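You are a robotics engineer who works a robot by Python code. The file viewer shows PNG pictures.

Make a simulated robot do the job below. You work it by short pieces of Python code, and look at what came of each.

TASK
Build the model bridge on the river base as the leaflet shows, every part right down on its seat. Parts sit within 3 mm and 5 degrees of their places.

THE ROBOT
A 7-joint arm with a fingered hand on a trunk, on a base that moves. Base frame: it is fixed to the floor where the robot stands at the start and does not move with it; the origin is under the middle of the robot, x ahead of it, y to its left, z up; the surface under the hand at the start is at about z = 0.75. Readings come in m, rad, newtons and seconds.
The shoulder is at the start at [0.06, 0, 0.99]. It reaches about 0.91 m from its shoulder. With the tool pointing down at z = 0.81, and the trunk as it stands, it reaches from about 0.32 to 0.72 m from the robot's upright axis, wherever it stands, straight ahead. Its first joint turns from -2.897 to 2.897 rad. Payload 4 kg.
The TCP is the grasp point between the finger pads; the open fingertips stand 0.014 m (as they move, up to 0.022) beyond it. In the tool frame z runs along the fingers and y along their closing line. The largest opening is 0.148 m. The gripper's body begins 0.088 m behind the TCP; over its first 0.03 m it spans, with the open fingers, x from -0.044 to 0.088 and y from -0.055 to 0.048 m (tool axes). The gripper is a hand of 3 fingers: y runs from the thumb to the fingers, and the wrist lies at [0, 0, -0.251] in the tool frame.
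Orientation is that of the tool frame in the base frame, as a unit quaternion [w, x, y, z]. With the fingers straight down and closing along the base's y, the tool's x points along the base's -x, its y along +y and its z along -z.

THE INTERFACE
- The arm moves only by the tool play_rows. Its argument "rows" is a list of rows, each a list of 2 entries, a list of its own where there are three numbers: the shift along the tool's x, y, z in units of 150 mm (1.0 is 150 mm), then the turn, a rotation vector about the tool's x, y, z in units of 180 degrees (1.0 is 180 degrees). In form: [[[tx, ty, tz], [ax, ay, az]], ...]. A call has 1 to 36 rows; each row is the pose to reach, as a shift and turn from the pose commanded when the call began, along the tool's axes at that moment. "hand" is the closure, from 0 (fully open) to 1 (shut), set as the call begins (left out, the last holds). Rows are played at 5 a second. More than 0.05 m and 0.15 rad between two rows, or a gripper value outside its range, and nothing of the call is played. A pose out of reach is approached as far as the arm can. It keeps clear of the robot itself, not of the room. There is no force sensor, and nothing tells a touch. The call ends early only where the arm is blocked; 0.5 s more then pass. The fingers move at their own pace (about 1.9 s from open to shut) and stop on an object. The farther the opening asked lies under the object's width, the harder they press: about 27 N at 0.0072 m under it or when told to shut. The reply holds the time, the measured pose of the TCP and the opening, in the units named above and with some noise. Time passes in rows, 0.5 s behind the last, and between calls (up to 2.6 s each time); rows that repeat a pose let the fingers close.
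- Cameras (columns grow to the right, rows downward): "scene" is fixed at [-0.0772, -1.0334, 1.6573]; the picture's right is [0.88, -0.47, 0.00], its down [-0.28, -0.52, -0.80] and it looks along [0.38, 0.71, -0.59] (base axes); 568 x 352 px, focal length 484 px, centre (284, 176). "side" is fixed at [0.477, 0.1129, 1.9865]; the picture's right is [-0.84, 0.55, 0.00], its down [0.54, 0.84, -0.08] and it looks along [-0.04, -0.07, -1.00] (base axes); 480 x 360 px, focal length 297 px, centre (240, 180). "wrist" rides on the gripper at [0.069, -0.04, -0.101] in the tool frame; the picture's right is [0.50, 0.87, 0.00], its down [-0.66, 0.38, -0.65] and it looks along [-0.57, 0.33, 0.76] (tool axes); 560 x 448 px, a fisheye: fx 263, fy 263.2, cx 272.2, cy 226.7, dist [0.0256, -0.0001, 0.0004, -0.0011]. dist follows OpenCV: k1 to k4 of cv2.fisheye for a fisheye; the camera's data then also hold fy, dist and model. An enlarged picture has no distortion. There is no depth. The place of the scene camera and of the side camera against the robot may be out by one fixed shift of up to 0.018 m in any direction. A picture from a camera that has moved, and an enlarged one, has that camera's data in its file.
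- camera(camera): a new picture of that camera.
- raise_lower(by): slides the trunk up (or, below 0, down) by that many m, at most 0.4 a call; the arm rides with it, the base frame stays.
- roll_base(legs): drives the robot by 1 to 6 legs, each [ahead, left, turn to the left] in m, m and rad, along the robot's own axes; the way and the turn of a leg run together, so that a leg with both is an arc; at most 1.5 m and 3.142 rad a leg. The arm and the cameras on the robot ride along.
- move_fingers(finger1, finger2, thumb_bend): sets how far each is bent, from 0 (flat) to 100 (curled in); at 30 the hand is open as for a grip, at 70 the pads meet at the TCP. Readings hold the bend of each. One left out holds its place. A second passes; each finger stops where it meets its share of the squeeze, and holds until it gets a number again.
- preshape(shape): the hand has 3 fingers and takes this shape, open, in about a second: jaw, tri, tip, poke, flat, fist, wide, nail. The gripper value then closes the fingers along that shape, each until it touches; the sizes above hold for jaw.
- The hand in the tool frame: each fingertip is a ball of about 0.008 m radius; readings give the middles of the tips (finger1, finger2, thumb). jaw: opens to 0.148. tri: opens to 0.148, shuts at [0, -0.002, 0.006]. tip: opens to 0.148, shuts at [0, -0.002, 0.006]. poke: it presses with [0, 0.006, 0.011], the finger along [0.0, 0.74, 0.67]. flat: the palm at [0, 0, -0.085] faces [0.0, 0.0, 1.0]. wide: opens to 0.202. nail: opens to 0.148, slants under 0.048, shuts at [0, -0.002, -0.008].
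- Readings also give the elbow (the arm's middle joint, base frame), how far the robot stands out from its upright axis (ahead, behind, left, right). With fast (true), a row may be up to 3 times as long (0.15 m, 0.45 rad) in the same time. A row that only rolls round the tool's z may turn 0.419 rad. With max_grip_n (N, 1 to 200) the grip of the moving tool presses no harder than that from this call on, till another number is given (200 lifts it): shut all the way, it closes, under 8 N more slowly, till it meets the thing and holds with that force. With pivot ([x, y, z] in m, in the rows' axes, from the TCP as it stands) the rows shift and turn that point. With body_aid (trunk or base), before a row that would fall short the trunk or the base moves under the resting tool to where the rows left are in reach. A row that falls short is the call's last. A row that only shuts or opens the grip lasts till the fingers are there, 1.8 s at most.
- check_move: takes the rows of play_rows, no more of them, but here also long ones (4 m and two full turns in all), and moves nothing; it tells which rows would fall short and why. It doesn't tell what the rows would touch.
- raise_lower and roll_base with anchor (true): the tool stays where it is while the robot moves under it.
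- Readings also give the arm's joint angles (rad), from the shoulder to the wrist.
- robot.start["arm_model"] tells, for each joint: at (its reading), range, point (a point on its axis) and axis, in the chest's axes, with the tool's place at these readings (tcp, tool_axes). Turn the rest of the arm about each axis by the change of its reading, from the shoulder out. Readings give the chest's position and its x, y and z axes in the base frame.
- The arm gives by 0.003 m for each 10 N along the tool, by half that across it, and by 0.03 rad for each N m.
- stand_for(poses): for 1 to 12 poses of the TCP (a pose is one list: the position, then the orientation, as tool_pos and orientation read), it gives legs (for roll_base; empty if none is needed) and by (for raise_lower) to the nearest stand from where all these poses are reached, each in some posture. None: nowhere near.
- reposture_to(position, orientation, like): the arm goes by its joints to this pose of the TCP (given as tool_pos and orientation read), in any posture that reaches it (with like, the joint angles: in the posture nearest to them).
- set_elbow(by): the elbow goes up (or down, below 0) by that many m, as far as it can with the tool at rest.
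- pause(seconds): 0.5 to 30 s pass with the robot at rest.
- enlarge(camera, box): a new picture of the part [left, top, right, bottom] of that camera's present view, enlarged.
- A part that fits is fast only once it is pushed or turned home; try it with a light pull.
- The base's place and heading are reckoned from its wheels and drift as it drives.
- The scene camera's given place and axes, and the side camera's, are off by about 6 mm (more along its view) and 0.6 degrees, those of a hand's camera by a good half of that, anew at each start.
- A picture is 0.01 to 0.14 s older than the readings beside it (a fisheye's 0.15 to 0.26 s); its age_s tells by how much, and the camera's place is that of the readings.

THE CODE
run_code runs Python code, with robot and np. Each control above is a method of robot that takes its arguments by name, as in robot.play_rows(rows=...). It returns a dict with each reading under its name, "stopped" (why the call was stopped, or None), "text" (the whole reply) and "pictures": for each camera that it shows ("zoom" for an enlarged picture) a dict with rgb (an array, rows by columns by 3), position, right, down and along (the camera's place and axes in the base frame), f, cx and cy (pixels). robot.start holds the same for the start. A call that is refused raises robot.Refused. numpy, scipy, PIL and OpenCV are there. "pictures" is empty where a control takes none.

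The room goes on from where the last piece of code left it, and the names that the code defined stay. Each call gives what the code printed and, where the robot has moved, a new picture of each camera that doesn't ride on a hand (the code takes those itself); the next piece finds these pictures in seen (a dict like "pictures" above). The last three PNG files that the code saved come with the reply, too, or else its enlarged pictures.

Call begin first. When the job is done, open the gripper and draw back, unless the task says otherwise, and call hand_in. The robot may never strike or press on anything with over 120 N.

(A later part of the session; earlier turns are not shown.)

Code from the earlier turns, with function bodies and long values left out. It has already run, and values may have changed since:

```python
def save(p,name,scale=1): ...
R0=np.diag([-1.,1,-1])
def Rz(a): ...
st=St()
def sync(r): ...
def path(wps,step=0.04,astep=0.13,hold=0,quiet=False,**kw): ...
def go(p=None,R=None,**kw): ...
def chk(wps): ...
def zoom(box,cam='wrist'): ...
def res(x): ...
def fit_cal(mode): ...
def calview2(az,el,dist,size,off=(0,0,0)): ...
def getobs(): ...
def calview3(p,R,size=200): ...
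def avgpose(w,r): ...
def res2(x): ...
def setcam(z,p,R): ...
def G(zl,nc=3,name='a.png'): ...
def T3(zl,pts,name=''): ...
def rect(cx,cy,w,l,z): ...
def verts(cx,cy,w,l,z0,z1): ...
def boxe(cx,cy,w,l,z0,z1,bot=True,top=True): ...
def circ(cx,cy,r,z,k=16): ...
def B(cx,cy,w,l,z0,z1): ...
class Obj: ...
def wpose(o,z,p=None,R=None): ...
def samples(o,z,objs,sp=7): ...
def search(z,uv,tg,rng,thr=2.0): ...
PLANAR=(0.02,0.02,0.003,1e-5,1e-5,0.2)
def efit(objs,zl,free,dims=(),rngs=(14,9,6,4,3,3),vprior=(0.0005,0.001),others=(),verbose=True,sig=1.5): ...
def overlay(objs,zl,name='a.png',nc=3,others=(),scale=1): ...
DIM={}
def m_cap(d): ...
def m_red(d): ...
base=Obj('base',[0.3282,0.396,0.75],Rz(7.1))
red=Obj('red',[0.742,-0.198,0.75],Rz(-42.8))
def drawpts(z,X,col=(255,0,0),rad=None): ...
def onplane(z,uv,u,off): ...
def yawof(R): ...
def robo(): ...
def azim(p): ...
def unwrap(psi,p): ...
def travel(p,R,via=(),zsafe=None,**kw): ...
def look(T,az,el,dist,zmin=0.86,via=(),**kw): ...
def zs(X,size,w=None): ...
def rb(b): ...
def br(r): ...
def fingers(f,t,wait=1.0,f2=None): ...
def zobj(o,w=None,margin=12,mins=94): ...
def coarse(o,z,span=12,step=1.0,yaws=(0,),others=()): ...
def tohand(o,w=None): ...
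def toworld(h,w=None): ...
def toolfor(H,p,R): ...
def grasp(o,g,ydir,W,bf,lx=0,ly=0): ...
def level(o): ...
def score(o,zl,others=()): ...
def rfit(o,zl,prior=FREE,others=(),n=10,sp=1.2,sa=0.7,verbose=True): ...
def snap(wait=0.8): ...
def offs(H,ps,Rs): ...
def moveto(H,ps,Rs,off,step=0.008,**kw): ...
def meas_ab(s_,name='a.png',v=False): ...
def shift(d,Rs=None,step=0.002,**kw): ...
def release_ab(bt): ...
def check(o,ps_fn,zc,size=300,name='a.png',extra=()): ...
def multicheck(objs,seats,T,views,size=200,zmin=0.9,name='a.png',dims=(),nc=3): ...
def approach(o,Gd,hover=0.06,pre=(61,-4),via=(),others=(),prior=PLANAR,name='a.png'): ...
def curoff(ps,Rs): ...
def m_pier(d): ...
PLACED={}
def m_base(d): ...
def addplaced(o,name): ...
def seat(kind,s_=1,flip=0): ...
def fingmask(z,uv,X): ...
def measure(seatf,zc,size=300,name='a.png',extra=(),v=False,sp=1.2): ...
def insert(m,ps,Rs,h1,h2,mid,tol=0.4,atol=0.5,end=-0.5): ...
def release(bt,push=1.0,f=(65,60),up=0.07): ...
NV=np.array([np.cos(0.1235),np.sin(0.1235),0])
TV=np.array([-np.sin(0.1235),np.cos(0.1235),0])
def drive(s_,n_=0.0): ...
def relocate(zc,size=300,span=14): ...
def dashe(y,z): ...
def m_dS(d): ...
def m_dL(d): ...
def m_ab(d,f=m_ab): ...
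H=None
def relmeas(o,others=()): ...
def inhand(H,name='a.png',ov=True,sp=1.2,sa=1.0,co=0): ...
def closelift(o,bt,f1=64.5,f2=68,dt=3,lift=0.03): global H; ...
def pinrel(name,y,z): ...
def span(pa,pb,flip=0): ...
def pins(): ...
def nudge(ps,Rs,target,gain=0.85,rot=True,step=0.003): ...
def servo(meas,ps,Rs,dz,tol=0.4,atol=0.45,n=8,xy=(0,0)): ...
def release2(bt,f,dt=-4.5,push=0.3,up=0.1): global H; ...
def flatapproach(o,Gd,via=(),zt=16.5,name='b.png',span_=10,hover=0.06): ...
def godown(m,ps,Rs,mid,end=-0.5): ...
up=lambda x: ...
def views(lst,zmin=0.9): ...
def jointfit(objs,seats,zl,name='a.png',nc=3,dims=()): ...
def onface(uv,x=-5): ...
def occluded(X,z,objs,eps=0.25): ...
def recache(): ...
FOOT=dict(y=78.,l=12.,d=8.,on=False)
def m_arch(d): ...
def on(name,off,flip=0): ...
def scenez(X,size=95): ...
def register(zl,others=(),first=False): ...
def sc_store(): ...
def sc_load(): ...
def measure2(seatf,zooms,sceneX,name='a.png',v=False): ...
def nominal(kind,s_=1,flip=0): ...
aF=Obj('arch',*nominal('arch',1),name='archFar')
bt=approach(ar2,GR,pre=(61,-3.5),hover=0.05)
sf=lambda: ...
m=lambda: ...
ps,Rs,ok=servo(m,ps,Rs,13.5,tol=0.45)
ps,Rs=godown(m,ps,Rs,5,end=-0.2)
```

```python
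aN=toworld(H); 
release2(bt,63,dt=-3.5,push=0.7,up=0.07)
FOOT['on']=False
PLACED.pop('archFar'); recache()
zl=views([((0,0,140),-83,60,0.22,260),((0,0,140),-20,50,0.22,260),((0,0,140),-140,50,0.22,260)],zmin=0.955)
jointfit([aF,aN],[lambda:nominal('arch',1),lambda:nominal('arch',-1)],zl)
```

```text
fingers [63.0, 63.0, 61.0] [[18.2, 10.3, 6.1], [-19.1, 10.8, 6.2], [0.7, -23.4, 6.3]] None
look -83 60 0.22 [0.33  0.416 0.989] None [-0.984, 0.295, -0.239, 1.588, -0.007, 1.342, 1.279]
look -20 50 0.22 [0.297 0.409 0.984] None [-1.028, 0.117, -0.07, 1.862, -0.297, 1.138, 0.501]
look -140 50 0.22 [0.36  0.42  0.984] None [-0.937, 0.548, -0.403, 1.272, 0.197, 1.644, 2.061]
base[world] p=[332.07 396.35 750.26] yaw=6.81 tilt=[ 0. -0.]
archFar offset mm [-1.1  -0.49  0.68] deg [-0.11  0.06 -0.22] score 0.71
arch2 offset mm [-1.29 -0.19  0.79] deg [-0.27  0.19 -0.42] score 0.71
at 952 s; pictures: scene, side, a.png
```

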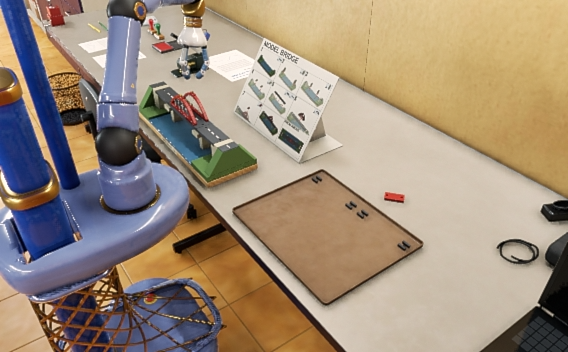

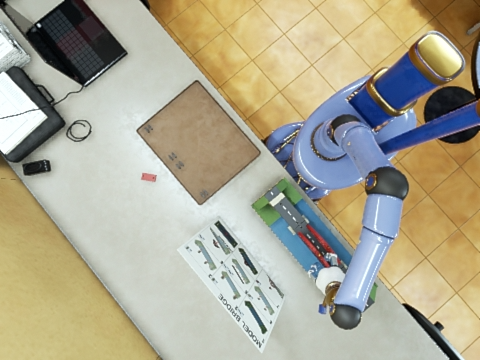

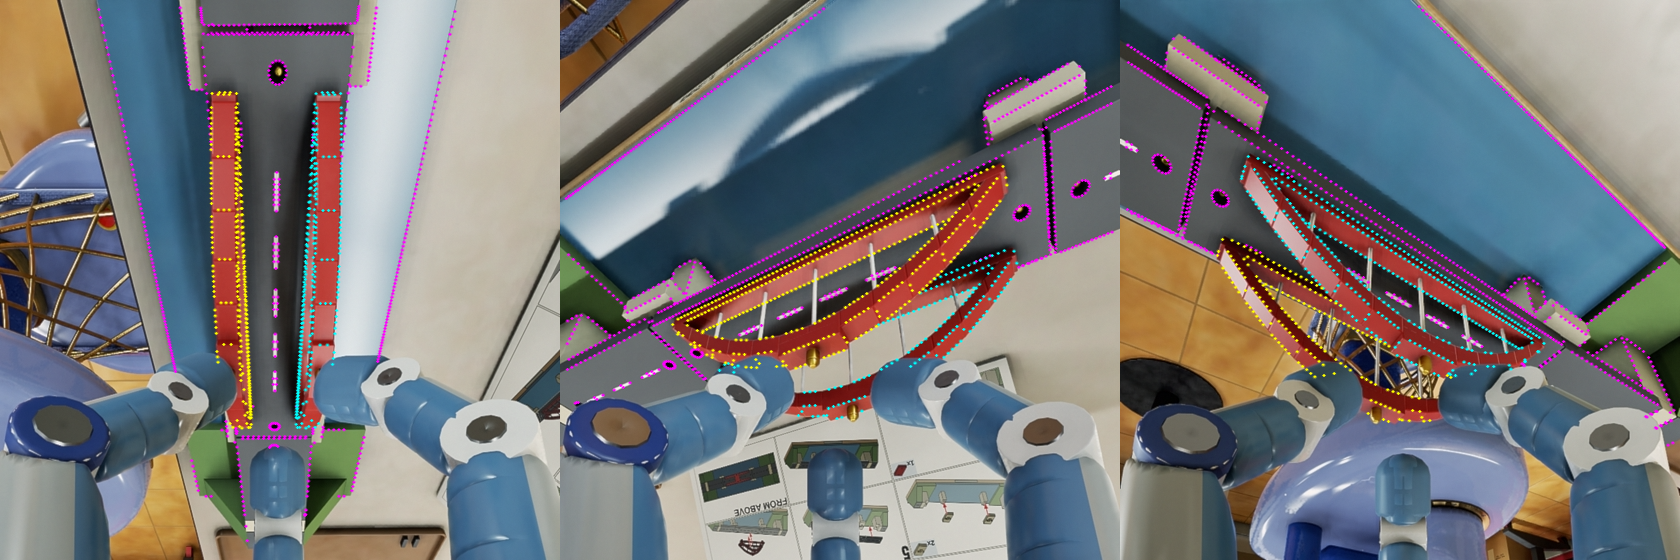

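```python
fingers(35,35,wait=0.5)
zl=views([((0,0,165),-83,50,0.20,150),((0,0,165),-20,45,0.20,150),((0,0,165),-140,45,0.20,150)],zmin=0.955)
zl2=[]
jointfit([aF,aN],[lambda:nominal('arch',1),lambda:nominal('arch',-1)],zl)
print(DIM['red'],DIM['arch'])
z=zoom([230,30,350,170],'scene'); save(z['rgb'],'b.png') if False else None
```

```text
fingers [35.0, 35.0, 35.0] [[63.2, 35.7, 6.6], [-63.5, 35.9, 6.4], [0.2, -73.1, 6.9]] None
look -83 50 0.2 [0.329 0.42  0.993] None [-1.025, 0.4, -0.227, 1.45, -0.106, 1.504, 1.347]
look -20 45 0.2 [0.303 0.407 0.991] None [-1.061, 0.112, -0.063, 1.866, -0.396, 1.148, 0.585]
look -140 45 0.2 [0.356 0.416 0.991] None [-0.915, 0.604, -0.4, 1.183, 0.208, 1.77, 2.056]
base[world] p=[331.69 396.84 750.59] yaw=6.83 tilt=[ 0. -0.]
archFar offset mm [-1.2  -0.88  0.26] deg [-0.07  0.16 -0.29] score 0.68
arch2 offset mm [-1.1  -0.85  0.29] deg [-0.2   0.04 -0.38] score 0.63
{'w': np.float64(57.67772973073405), 'l': np.float64(29.613244652977954), 'h': np.float64(9.618951927401959), 's': np.float64(41.87384848989627), 'r': np.float64(3.5977247268551342)} {'t': np.float64(9.858738150674974), 'L': 91.8, 'hc': 6.3, 'zc': np.float64(64.78174624993075), 'yc': np.float64(14.862541023655375), 'o1': np.float64(61.41404166892903), 'o2': np.float64(56.82575248500635), 'o3': np.float64(49.092985474553906), 'o4': np.float64(38.33617191519157), 'o5': np.float64(24.29757185888154), 'o6': 7.5, 'i0': np.float64(53.49998619312558), 'i1': np.float64(51.81389088539123), 'i2': np.float64(47.25280987735443), 'i3': np.float64(39.54306197509413), 'i4': np.float64(28.830817031325612), 'i5': np.float64(14.874792866684313)}
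at 965 s; pictures: scene, side, a.png
```

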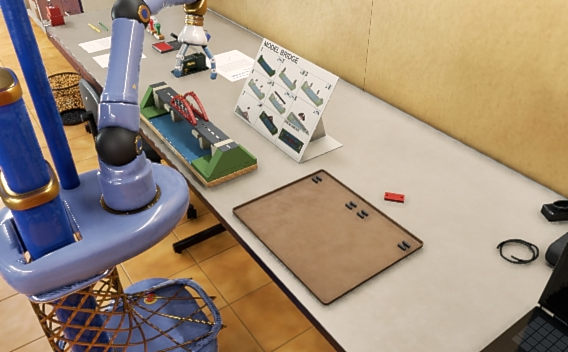

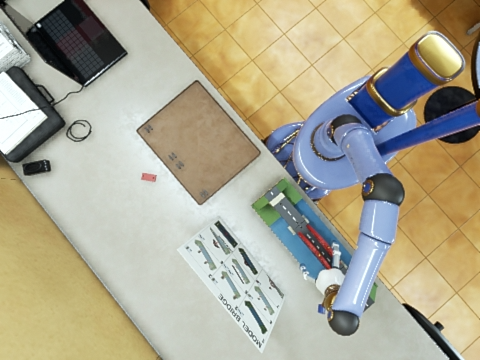

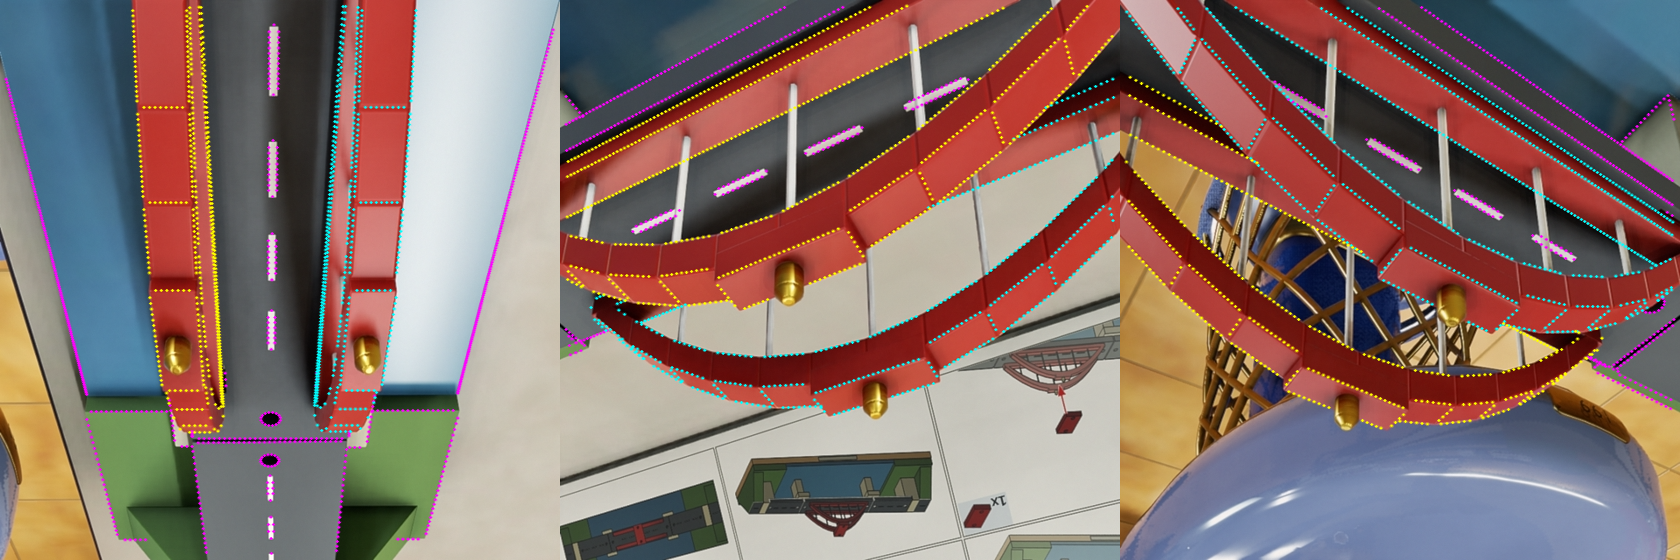

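```python
addplaced(aF,'archFar'); addplaced(aN,'archNear'); recache(); print(PLACED['archFar'][1],PLACED['archNear'][1])
go(st.p+[0,0,0.05],quiet=True)
p=NV*0.46+TV*0.08; p[2]=1.04
r=travel(p,Rz(-43)@R0,step=0.03); print(r['joint angles'])
r=drive(-0.28,0.012)
print(red)
```

```text
[ 19.8042  -0.8803 109.9557] [-22.0991  -0.849  109.9877]
t 970.1 pos [0.4461 0.1353 1.0384] err mm [-0.5 -0.8 -1.6] rot err deg [ 0.3   0.13 -0.07] w 0.1112 bend [35.0, 35.0, 35.0] stopped None
[-0.391, 0.119, -0.435, 1.665, 0.054, 1.37, -0.752]
drove [0.0482, -0.2914, 0.117] [0.5014, -0.2374, 1.039] None [-0.423, 0.167] [-0.389, 0.119, -0.435, 1.665, 0.054, 1.37, -0.752]
red[world] p=[ 741.65 -198.43  750.  ] yaw=-42.68 tilt=[ 0. -0.]
at 973 s; pictures: scene, side
```

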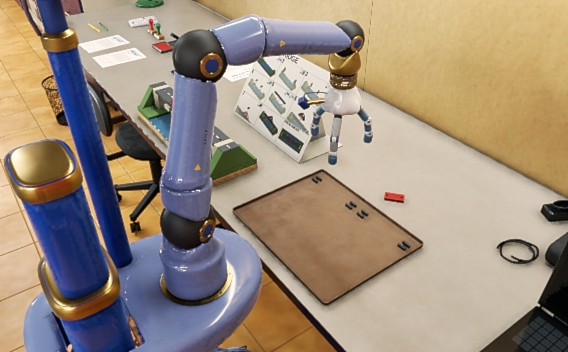

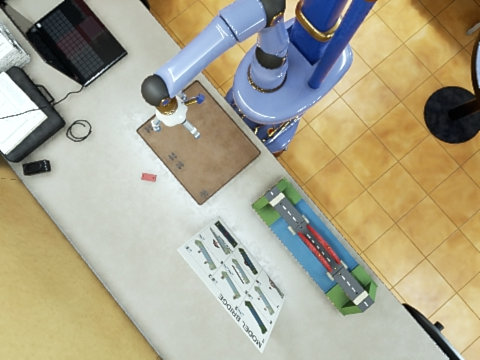

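```python
GR=dict(g=(0,0,10.3),ydir=(0,1,0),W=29.6,bf=63)
pg,Rg,bt=grasp(red,**GR); print(pg,yawof(Rg),bt)
print(chk([(pg+[0,0,0.1],Rg),(pg,Rg)]))
```

```text
[ 0.7497 -0.1897  0.7663] -42.681603085656654 55.87837837837837
every row is in reach
fingertips at the last pose, as now bent (base frame): [[0.729, -0.12, 0.76], [0.821, -0.206, 0.76], [0.701, -0.243, 0.76]]
{'stopped': None, 'text': 'every row is in reach\nfingertips at the last pose, as now bent (base frame): [[0.729, -0.12, 0.76], [0.821, -0.206, 0.76], [0.701, -0.243, 0.76]]', 'every row is in reach': '', 'fingertips at the last pose, as now bent (base frame)': [[0.729, -0.12, 0.76], [0.821, -0.206, 0.76], [0.701, -0.243, 0.76]], 'pictures': {}}
at 973 s; pictures: scene, side
```

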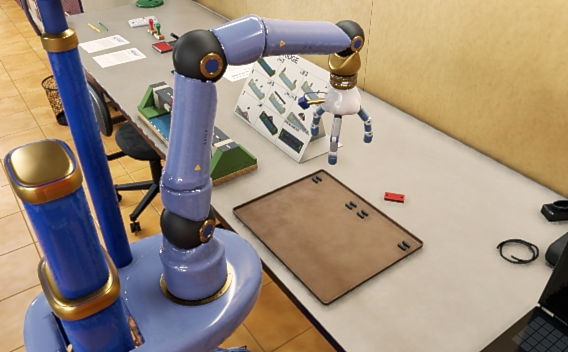

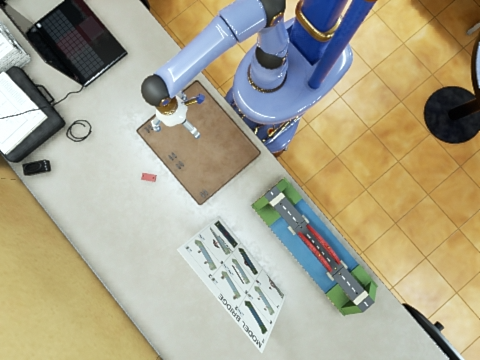

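```python
fingers(59,bt-4,wait=0.5)
r=travel(pg+[0,0,0.06],Rg,step=0.025); print(r['joint angles'])
w=snap(); z=zobj(red,margin=40); coarse(red,z,span=16); s_=rfit(red,[z],PLANAR)
overlay([red],[z],'a.png',nc=1,scale=1.3); save(w['rgb'],'b.png') if False else None
```

```text
fingers [59.0, 59.0, 51.0] [[24.8, 13.6, 6.4], [-24.9, 14.0, 5.9], [-0.4, -43.8, 6.0]] None
t 977.5 pos [ 0.7493 -0.1898  0.8269] err mm [-0.4 -0.1  0.6] rot err deg [-0.43  0.17 -0.13] w 0.0479 bend [59.0, 59.0, 51.0] stopped None
[-0.105, 1.187, -0.305, 0.529, 0.279, 1.45, -0.754]
coarse 7.92 [ 1. -5.  0.] 0
fit n=175 inl=0.99 med=0.26px
   red[world] p=[ 742.97 -203.11  748.99] yaw=-42.91 tilt=[0. 0.] sd [0.12 0.06 0.33] [0.   0.   0.13]
   score 0.87 agree 7/10 moved [ 0.32  0.32 -1.01]
at 978 s; pictures: scene, side, a.png
```

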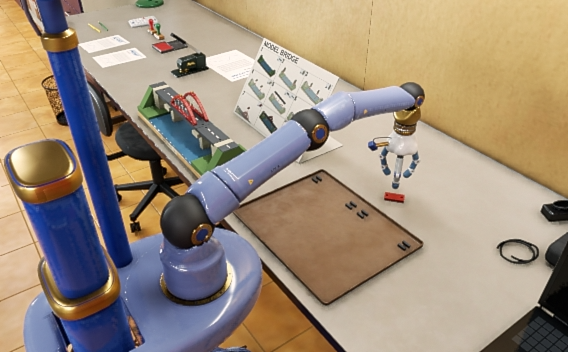

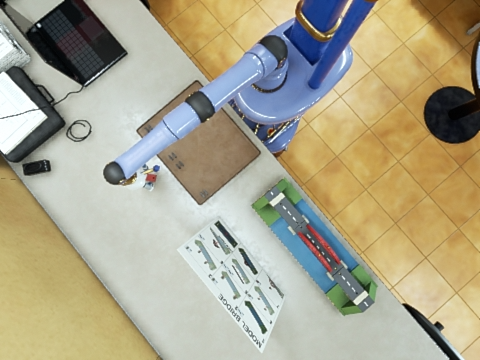

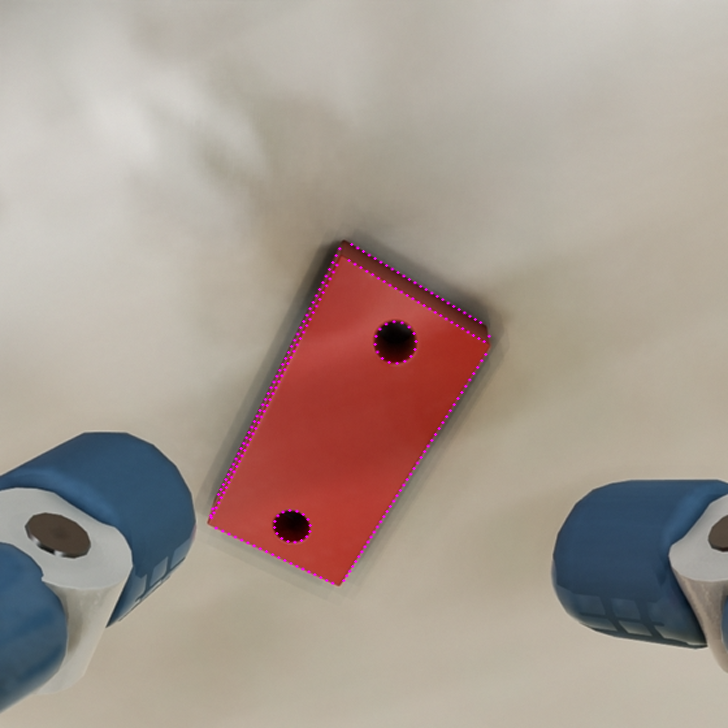

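```python
o=red; Gd=GR
pg,Rg,bt=grasp(o,**Gd); go(pg+[0,0,0.018],Rg,step=0.01,quiet=True); h,z=relmeas(o)
pg,Rg,bt=grasp(o,**Gd); go(pg+[0,0,0.004],Rg,step=0.004,quiet=True); h,z=relmeas(o)
for i in range(3):
    pg,Rg,bt=grasp(o,**Gd); want=Rg.T@(o.p-pg); e=h.p-np.array([want[0],want[1],16.2/1000])
    print('e',e*1000)
    if abs(e[2])<0.0003 and np.abs(e[:2]).max()<0.001: break
    if i>0 and e[2]>0 and e[2]<0.0006: break
    go(st.p+st.R@(e*[0.8,0.8,1]),step=0.002,quiet=True); h,z=relmeas(o)
overlay([o],[z],'a.png',nc=1,scale=1.3)
zz=zoom([365,165,425,215],'scene'); 
import PIL.Image as PI; PI.fromarray(zz['rgb']).save('b.png')
```

```text
red[tool] p=[ -1.05 -12.68  34.16] yaw=-179.73 tilt=[-0.18  0.3 ] [[24.8, 13.6, 6.4], [-24.9, 14.0, 5.9], [-0.4, -43.8, 6.0]]
red[tool] p=[  0.55 -11.76  19.53] yaw=179.79 tilt=[-0.18  0.3 ] [[24.8, 13.6, 6.4], [-24.9, 14.0, 5.9], [-0.4, -43.8, 6.0]]
e [0.5504 0.0682 3.3336]
red[tool] p=[  1.01 -12.43  15.59] yaw=179.68 tilt=[ 0.03 -0.31] [[24.8, 13.6, 6.4], [-24.9, 14.0, 5.9], [-0.4, -43.8, 6.0]]
e [ 1.0147 -0.6053 -0.6105]
red[tool] p=[ -0.23 -11.6   16.31] yaw=179.66 tilt=[ 0.08 -0.29] [[24.8, 13.6, 6.4], [-24.9, 14.0, 5.9], [-0.4, -43.8, 6.0]]
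e [-0.2271  0.2242  0.107 ]
at 985 s; pictures: scene, side, a.png, b.png
```

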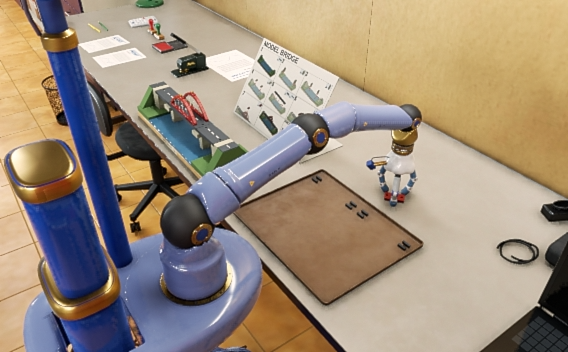

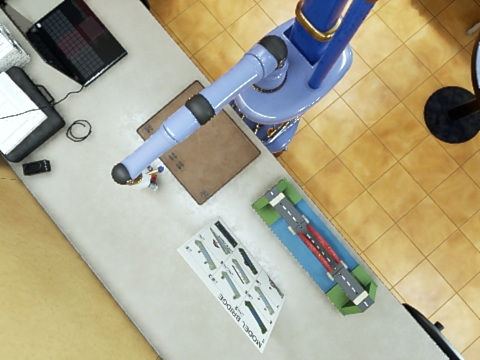

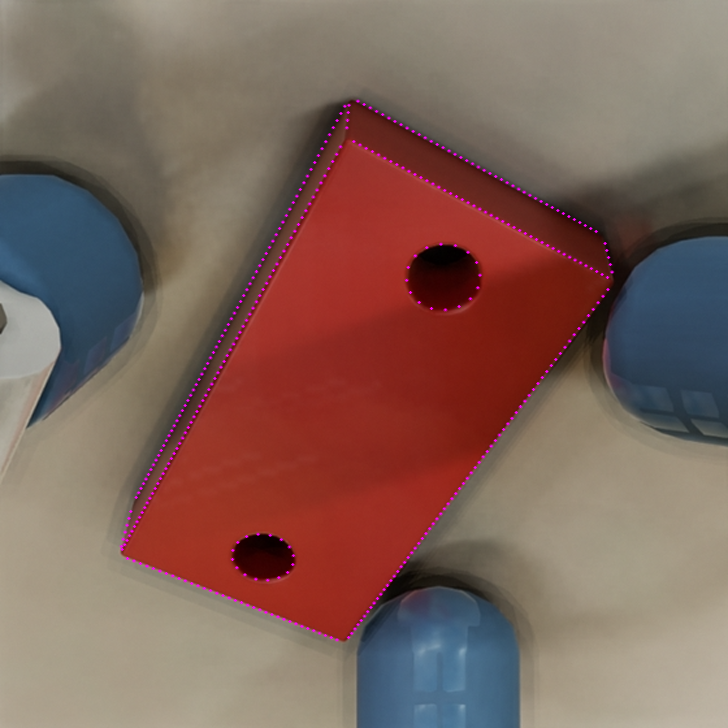

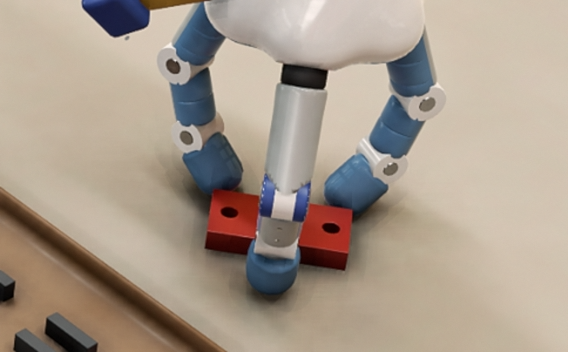

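```python
H=tohand(red)
fingers(62,bt-1.0,wait=0.5); z=inhand(H,ov=False,co=4)
fingers(66,bt+3,wait=0.8); z=inhand(H,ov=False,co=4)
r=go(st.p+[0,0,0.012],step=0.003); z=inhand(H,co=3); print(st.last['fingertips'])
zz=zoom([365,160,425,210],'scene'); PI.fromarray(zz['rgb']).save('b.png')
```

```text
fingers [62.0, 62.0, 54.0] [[20.4, 10.8, 5.2], [-20.3, 12.0, 6.4], [0.2, -37.6, 6.2]] None
coarse 7.1 [-0.25 -0.25  0.  ] 0
fit n=266 inl=0.94 med=0.14px
   red[tool] p=[ -0.25 -11.73  16.29] yaw=179.65 tilt=[ 0.18 -0.21] sd [0.1  0.05 0.16] [0.22 0.16 0.08]
   score 0.82 agree 2/10 moved [ 0.23  0.12 -0.02]
   world red[world] p=[ 741.26 -203.39  749.42] yaw=-42.95 tilt=[ 0.31 -0.02]
fingers [67.0, 67.0, 58.0] [[11.1, 9.7, 6.1], [-12.2, 7.9, 6.3], [-0.1, -30.1, 6.4]] None
coarse 7.36 [-0.25  0.5   0.  ] 0
fit n=178 inl=0.93 med=0.14px
   red[tool] p=[ -0.49 -11.34  16.34] yaw=-179.97 tilt=[-0.28  0.06] sd [0.12 0.07 0.19] [0.29 0.18 0.11]
   score 0.84 agree 4/10 moved [ 0.01 -0.1   0.05]
   world red[world] p=[ 741.66 -203.29  749.45] yaw=-43.33 tilt=[-0.15  0.08]
t 991.2 pos [ 0.7499 -0.1936  0.7776] err mm [ 0.8  1.1 -0.2] rot err deg [-0.14 -0.04  0.02] w 0.0265 bend [67.0, 67.0, 58.0] stopped None
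coarse 7.36 [0. 0. 0.] 0
fit n=181 inl=0.92 med=0.10px
   red[tool] p=[ -0.39 -11.38  16.15] yaw=-179.92 tilt=[-0.48  0.25] sd [0.11 0.07 0.18] [0.27 0.17 0.1 ]
   score 0.84 agree 4/10 moved [ 0.1  -0.05 -0.2 ]
   world red[world] p=[ 742.26 -202.22  761.21] yaw=-43.34 tilt=[-0.49  0.1 ]
[[0.0108, 0.0091, 0.0062], [-0.0122, 0.0079, 0.0063], [-0.0001, -0.0301, 0.0064]]
at 992 s; pictures: scene, side, a.png, b.png
```

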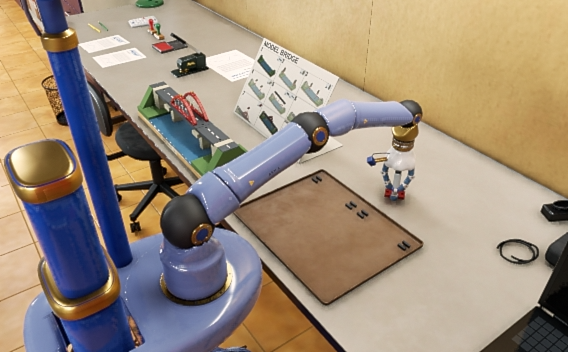

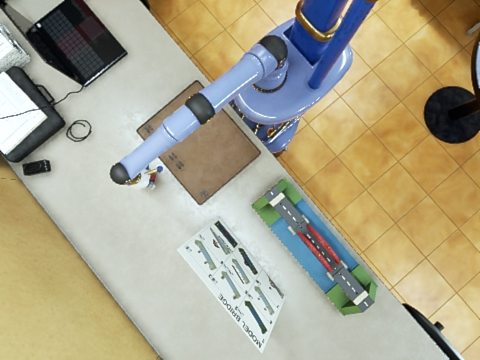

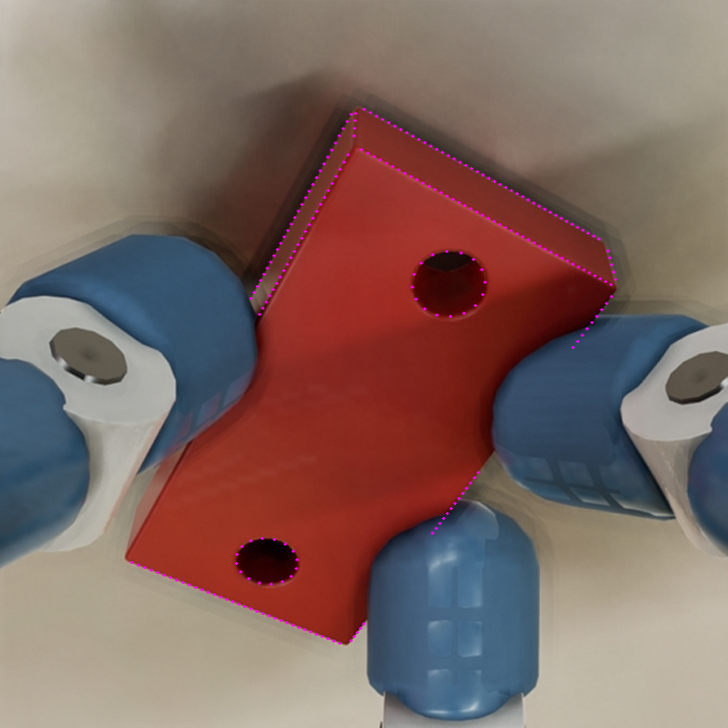

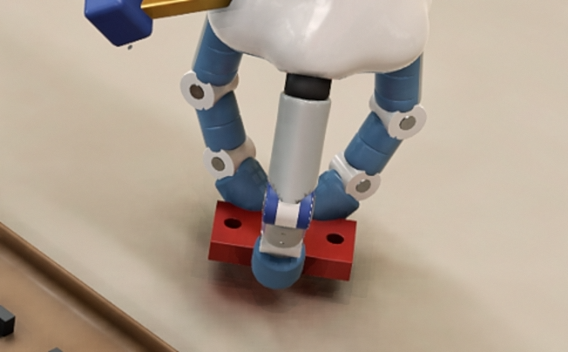

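```python
p0=st.p.copy(); R_=st.R.copy()
path([(p0+[-0.01,0.01,0.004],R_),(p0+[0,-0.01,0.0],R_),(p0+[-0.01,0.01,0.004],R_),(p0,R_)],step=0.01)
z=inhand(H,ov=False); r=robot.pause(seconds=4); sync(r); z=inhand(H); print(st.last['fingertips'])
```

```text
t 994.4 pos [ 0.7488 -0.1943  0.7784] err mm [-1.  -0.6  1. ] rot err deg [-0.03  0.04 -0.03] w 0.0265 bend [67.0, 67.0, 58.0] stopped None
fit n=183 inl=0.92 med=0.09px
   red[tool] p=[ -0.4  -11.37  16.16] yaw=-179.90 tilt=[-0.55  0.24] sd [0.11 0.07 0.18] [0.27 0.17 0.1 ]
   score 0.85 agree 6/10 moved [-0.01  0.01  0.01]
   world red[world] p=[ 741.52 -202.48  762.75] yaw=-43.31 tilt=[-0.61  0.15]
fit n=180 inl=0.92 med=0.10px
   red[tool] p=[ -0.4  -11.37  16.16] yaw=-179.90 tilt=[-0.55  0.24] sd [0.11 0.07 0.18] [0.27 0.17 0.1 ]
   score 0.84 agree 6/10 moved [-0. -0.  0.]
   world red[world] p=[ 741.52 -202.48  762.75] yaw=-43.32 tilt=[-0.61  0.15]
[[0.0108, 0.0091, 0.0062], [-0.0122, 0.0079, 0.0063], [-0.0001, -0.0301, 0.0064]]
at 1000 s; pictures: scene, side, a.png
```

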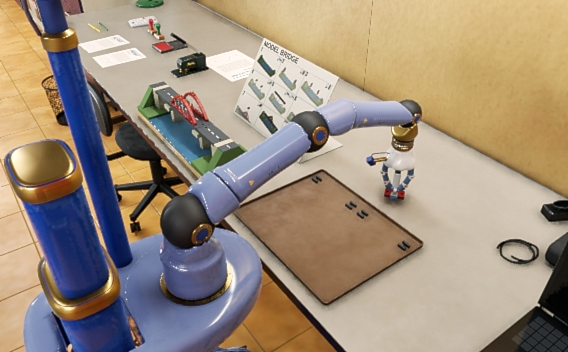

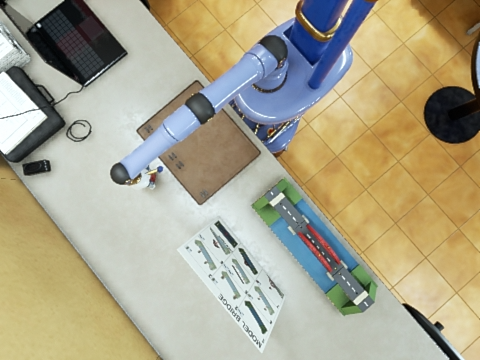

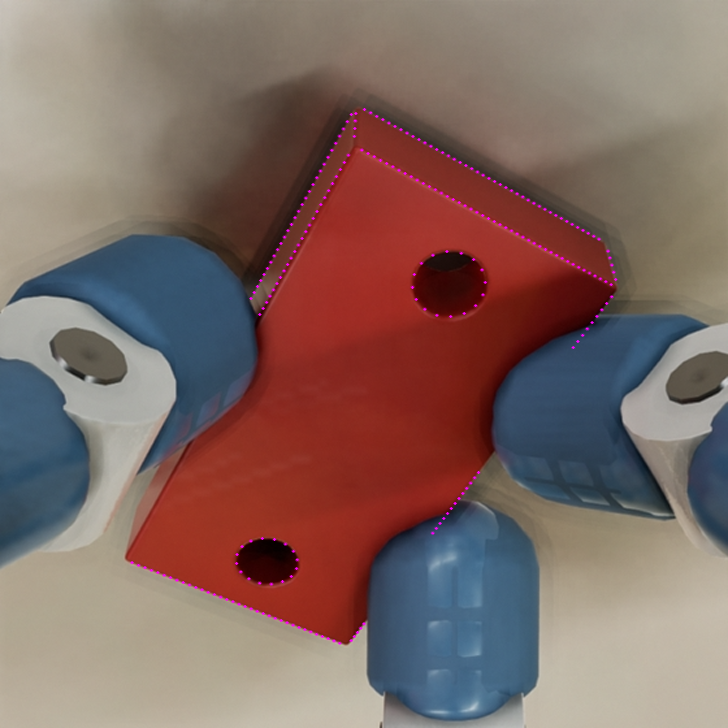

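```python
go(st.p+[-0.01,0,0.05],step=0.01,quiet=True)
p=NV*0.48+TV*(-0.27); p[2]=1.0
mid=NV*0.62+TV*(-0.28); mid[2]=0.87
r=travel(p,Rz(-20)@R0,via=[mid],step=0.018); print(r['joint angles'])
z=inhand(H,ov=False)
r=robot.roll_base(legs=[[0,0,0.006]]); sync(r)
r=drive(0.08,0.0)
z=inhand(H); print(st.p@NV,st.p@TV)
```

```text
t 1005.4 pos [ 0.5111 -0.2097  1.0025] err mm [ 1.5 -0.9  2.5] rot err deg [-0.21  0.15 -0.28] w 0.0264 bend [67.0, 66.0, 58.0] stopped None
[-0.333, 0.171, -0.311, 1.705, 0.051, 1.276, -1.089]
fit n=179 inl=0.92 med=0.17px
   red[tool] p=[ -0.85 -11.14  16.74] yaw=-179.93 tilt=[-0.82  0.91] sd [0.13 0.08 0.22] [0.31 0.21 0.12]
   score 0.79 agree 6/10 moved [-0.45  0.23  0.58]
   world red[world] p=[ 507.86 -220.36  985.7 ] yaw=-20.31 tilt=[-1.33 -0.28]
drove [-0.0096, 0.0827, 0.117] [0.4531, 0.1635, 1.0018] None [-0.423, 0.167] [-0.333, 0.171, -0.311, 1.705, 0.051, 1.278, -1.087]
fit n=180 inl=0.93 med=0.12px
   red[tool] p=[ -0.39 -11.3   15.92] yaw=-179.97 tilt=[-0.58 -0.21] sd [0.13 0.08 0.21] [0.27 0.2  0.11]
   score 0.83 agree 2/10 moved [ 0.46 -0.16 -0.82]
   world red[world] p=[450.08 152.14 987.25] yaw=-20.29 tilt=[-0.65  0.7 ]
0.4703262445177792 0.10579019311963363
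at 1011 s; pictures: scene, side, a.png
```

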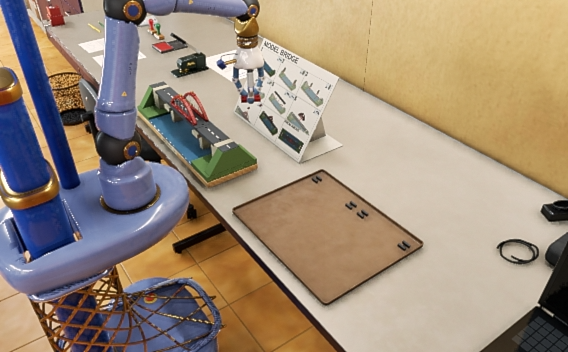

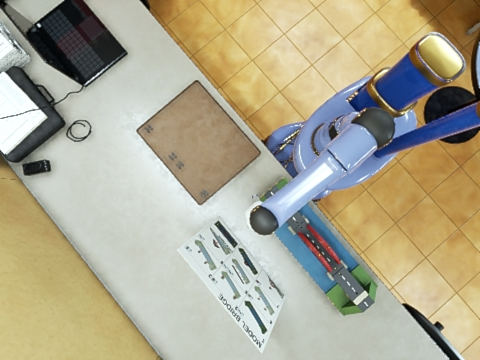

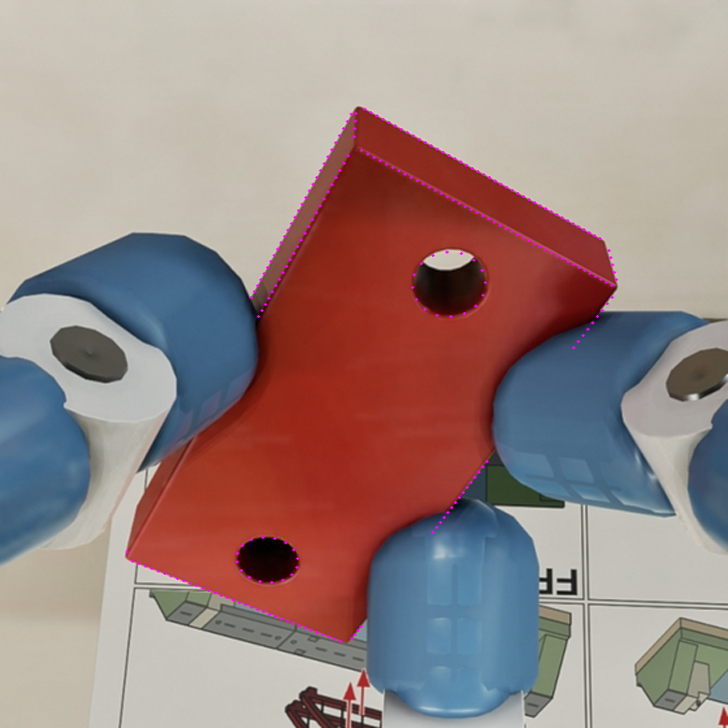

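```python
def crown(name):
    k,p,R=PLACED[name]; return p+R@np.array([0,0,DIM['arch']['zc']])
cA,cB=crown('archNear'),crown('archFar'); print(cA,cB,np.linalg.norm(cA-cB))
def sf():
    c=(cA+cB)/2; d=cB-cA
    return base.at(c),base.R@Rz(np.degrees(np.arctan2(d[1],d[0])))
ps,Rs=sf(); pt,Rt=toolfor(H,ps+np.array([0,0,0.055]),Rs); print(pt,yawof(Rt))
r=travel(pt,Rt,step=0.018); print(r['joint angles'])
z=relocate(base.at((0,0,100)),span=16)
print(rfit(base,[z],PLANAR,others=[H])); overlay([base,H],[z],'a.png',nc=1,scale=1.3)
```

```text
[-22.058   -0.6257 174.7691] [ 19.982   -0.8063 174.7371] 42.04041982788734
[0.329  0.407  0.9964] 6.616754135266636
t 1014.1 pos [0.3303 0.4064 0.9967] err mm [ 1.3 -0.6  0.3] rot err deg [-0.11 -0.4  -0.19] w 0.0264 bend [66.0, 67.0, 58.0] stopped None
[-0.702, 0.194, 0.031, 1.684, -0.007, 1.253, -0.833]
coarse 7.48 [-1. -1.  0.] 0
fit n=886 inl=0.82 med=0.23px
   base[world] p=[330.87 395.36 749.26] yaw=6.70 tilt=[-0.  0.] sd [0.07 0.09 0.18] [0.   0.   0.03]
   score 0.73 agree 10/10 moved [ 0.18 -0.48 -0.74]
0.728274291907609
at 1015 s; pictures: scene, side, a.png
```

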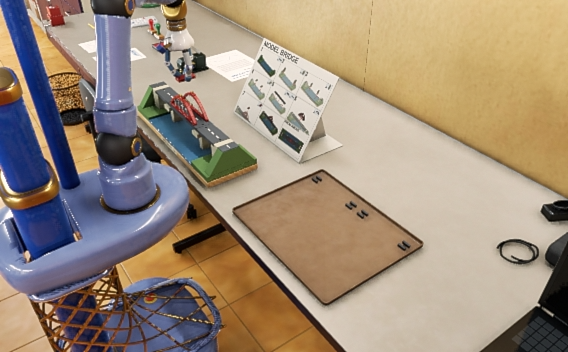

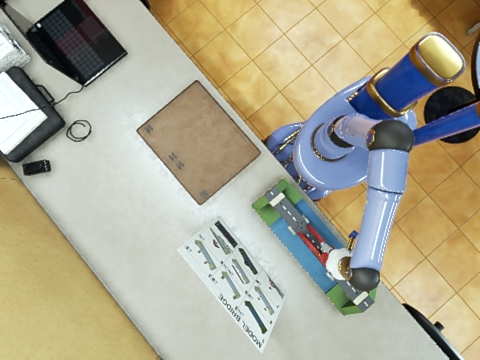

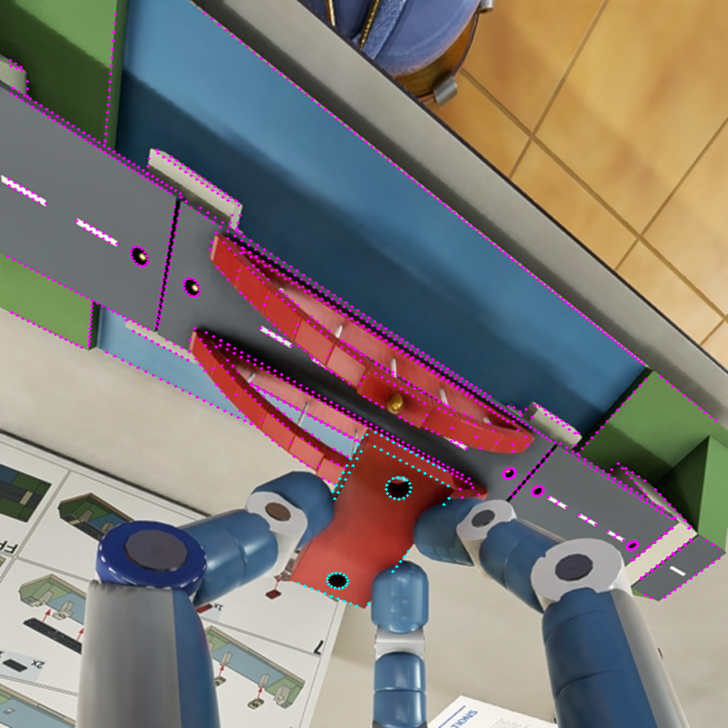

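```python
m=lambda:measure2(sf,[((-15,0,170),130),((0,0,100),330)],(0,0,180))
ps,Rs=sf(); moveto(H,ps,Rs,(0,0,28)); ps,Rs=m()
```

```text
0.72 0.69 red[tool] p=[ -0.59 -11.26  16.26] yaw=-179.90 tilt=[-0.82  0.47] 0.66 base[world] p=[331.25 394.98 749.77] yaw=6.65 tilt=[-0.15  0.16]
  >> offset from seat mm [-1.88 -0.87 26.7 ] deg [ 0.07 -0.6  -0.01]
at 1017 s; pictures: scene, side, a.png, b.png
```

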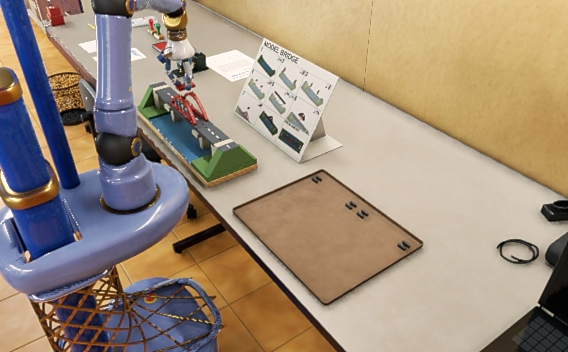

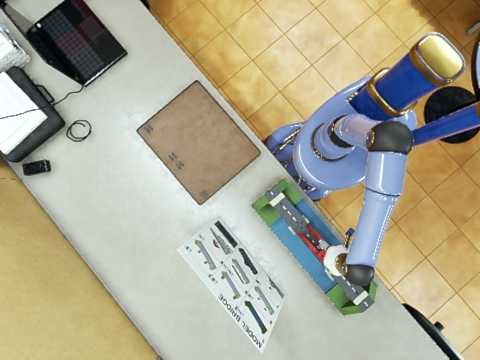

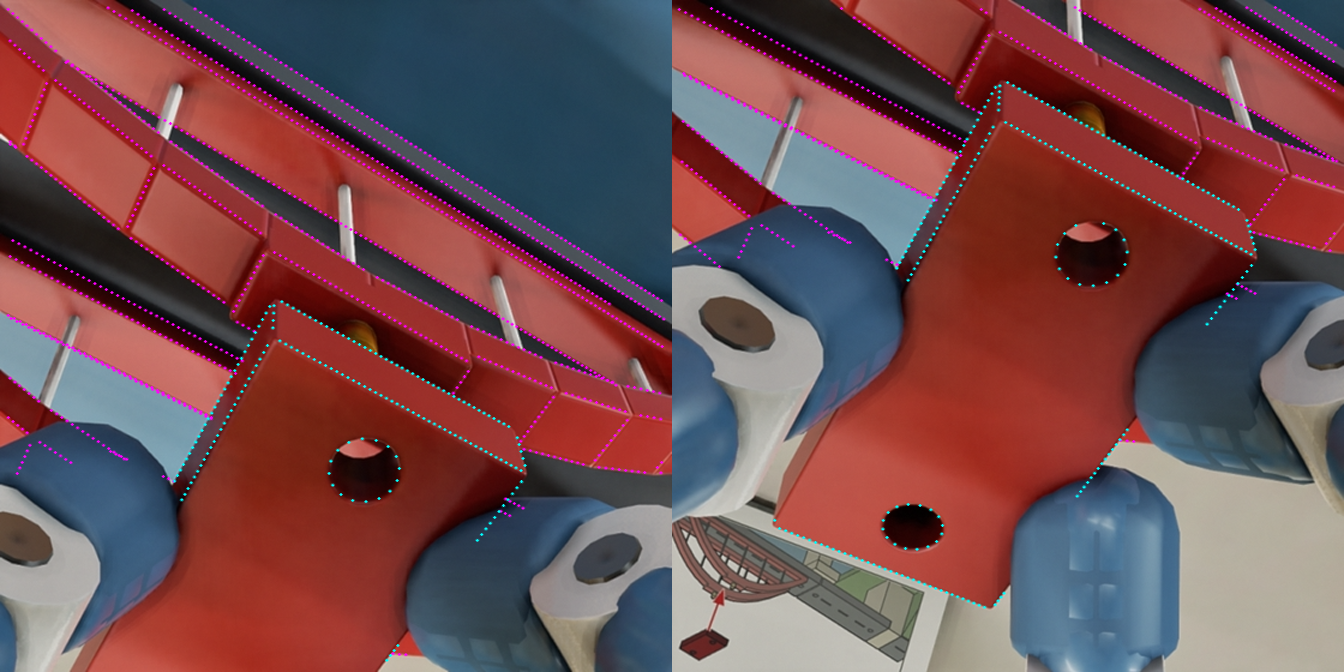

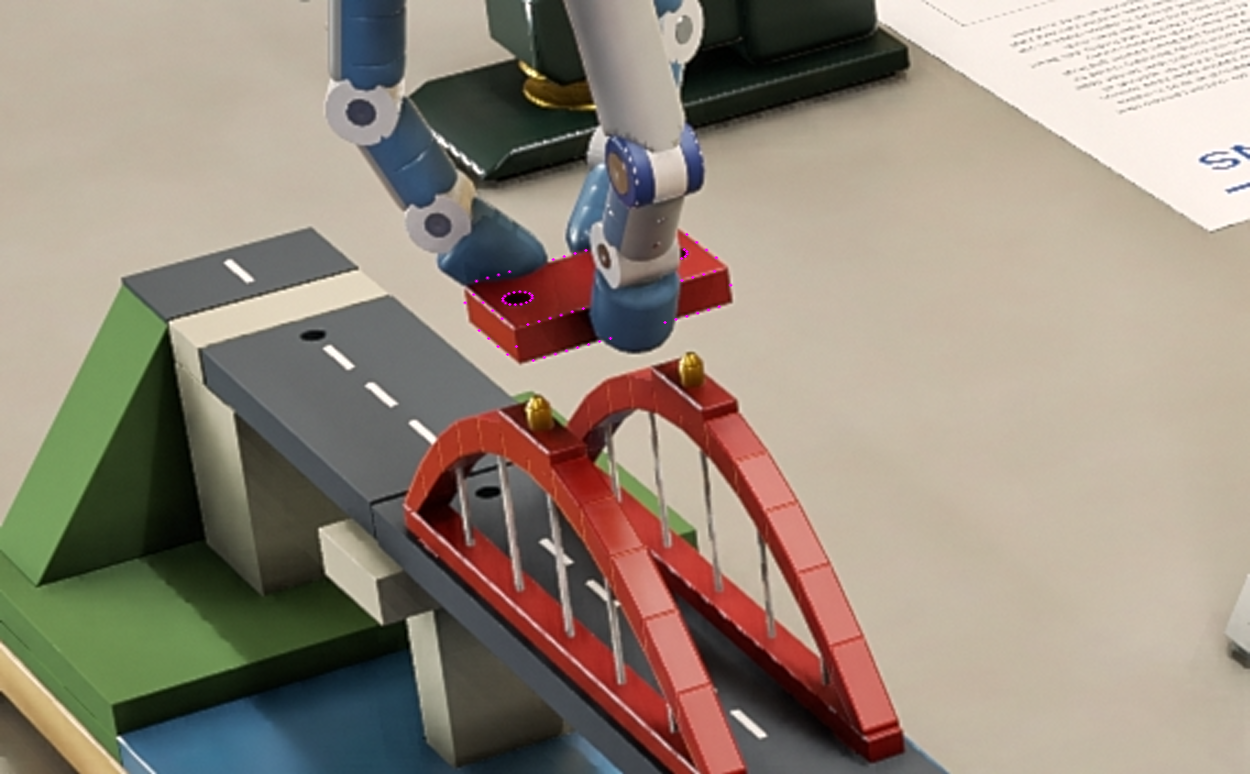

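```python
DB=np.array([0.5,0.4,0.35])
ps,Rs,ok=servo(m,ps,Rs,12,tol=0.4); print(ok)
```

```text
0.69 0.58 red[tool] p=[ -0.71 -11.3   16.46] yaw=-179.60 tilt=[-1.94  0.64] 0.68 base[world] p=[331.37 394.71 750.73] yaw=6.72 tilt=[-0.11  0.12]
  >> offset from seat mm [ 0.42 -1.1  12.08] deg [-1.52 -0.5  -0.36]
0.72 0.66 red[tool] p=[ -0.69 -11.34  16.42] yaw=-179.58 tilt=[-1.93  0.64] 0.69 base[world] p=[331.02 395.46 750.19] yaw=6.84 tilt=[-0.1   0.13]
  >> offset from seat mm [-0.57  0.05 11.74] deg [-0.54  0.04  0.12]
0.71 0.67 red[tool] p=[ -0.67 -11.32  16.43] yaw=-179.60 tilt=[-1.87  0.55] 0.69 base[world] p=[331.41 394.98 750.9 ] yaw=6.67 tilt=[-0.11  0.06]
  >> offset from seat mm [-0.22  0.63 11.99] deg [-0.08 -0.16  0.15]
0.71 0.66 red[tool] p=[ -0.65 -11.33  16.36] yaw=-179.60 tilt=[-1.92  0.63] 0.68 base[world] p=[330.6  395.68 750.46] yaw=6.70 tilt=[-0.07  0.1 ]
  >> offset from seat mm [ 0.6   0.16 11.85] deg [-0.12 -0.25  0.13]
0.69 0.65 red[tool] p=[ -0.6  -11.33  16.31] yaw=-179.61 tilt=[-1.8   0.45] 0.66 base[world] p=[331.45 394.19 750.31] yaw=6.63 tilt=[-0.25  0.04]
  >> offset from seat mm [ 0.12 -0.95 12.43] deg [ 0.12 -0.01  0.2 ]
0.72 0.66 red[tool] p=[ -0.64 -11.32  16.32] yaw=-179.60 tilt=[-1.92  0.61] 0.69 base[world] p=[330.88 394.62 750.41] yaw=6.73 tilt=[-0.18  0.12]
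  >> offset from seat mm [ 0.5   0.11 11.92] deg [-0.13 -0.22  0.14]
0.71 0.62 red[tool] p=[ -0.75 -11.32  16.56] yaw=-179.60 tilt=[-1.95  0.66] 0.69 base[world] p=[331.03 394.79 751.01] yaw=6.72 tilt=[-0.18  0.08]
  >> offset from seat mm [-0.21  0.85 11.56] deg [-0.16 -0.26  0.15]
0.72 0.7 red[tool] p=[ -0.7  -11.34  16.49] yaw=-179.58 tilt=[-1.93  0.6 ] 0.69 base[world] p=[330.22 395.57 750.53] yaw=6.71 tilt=[-0.17  0.14]
  >> offset from seat mm [ 0.07 -0.22 11.85] deg [-0.14 -0.2   0.13]
False
at 1028 s; pictures: scene, side, a.png, b.png
```

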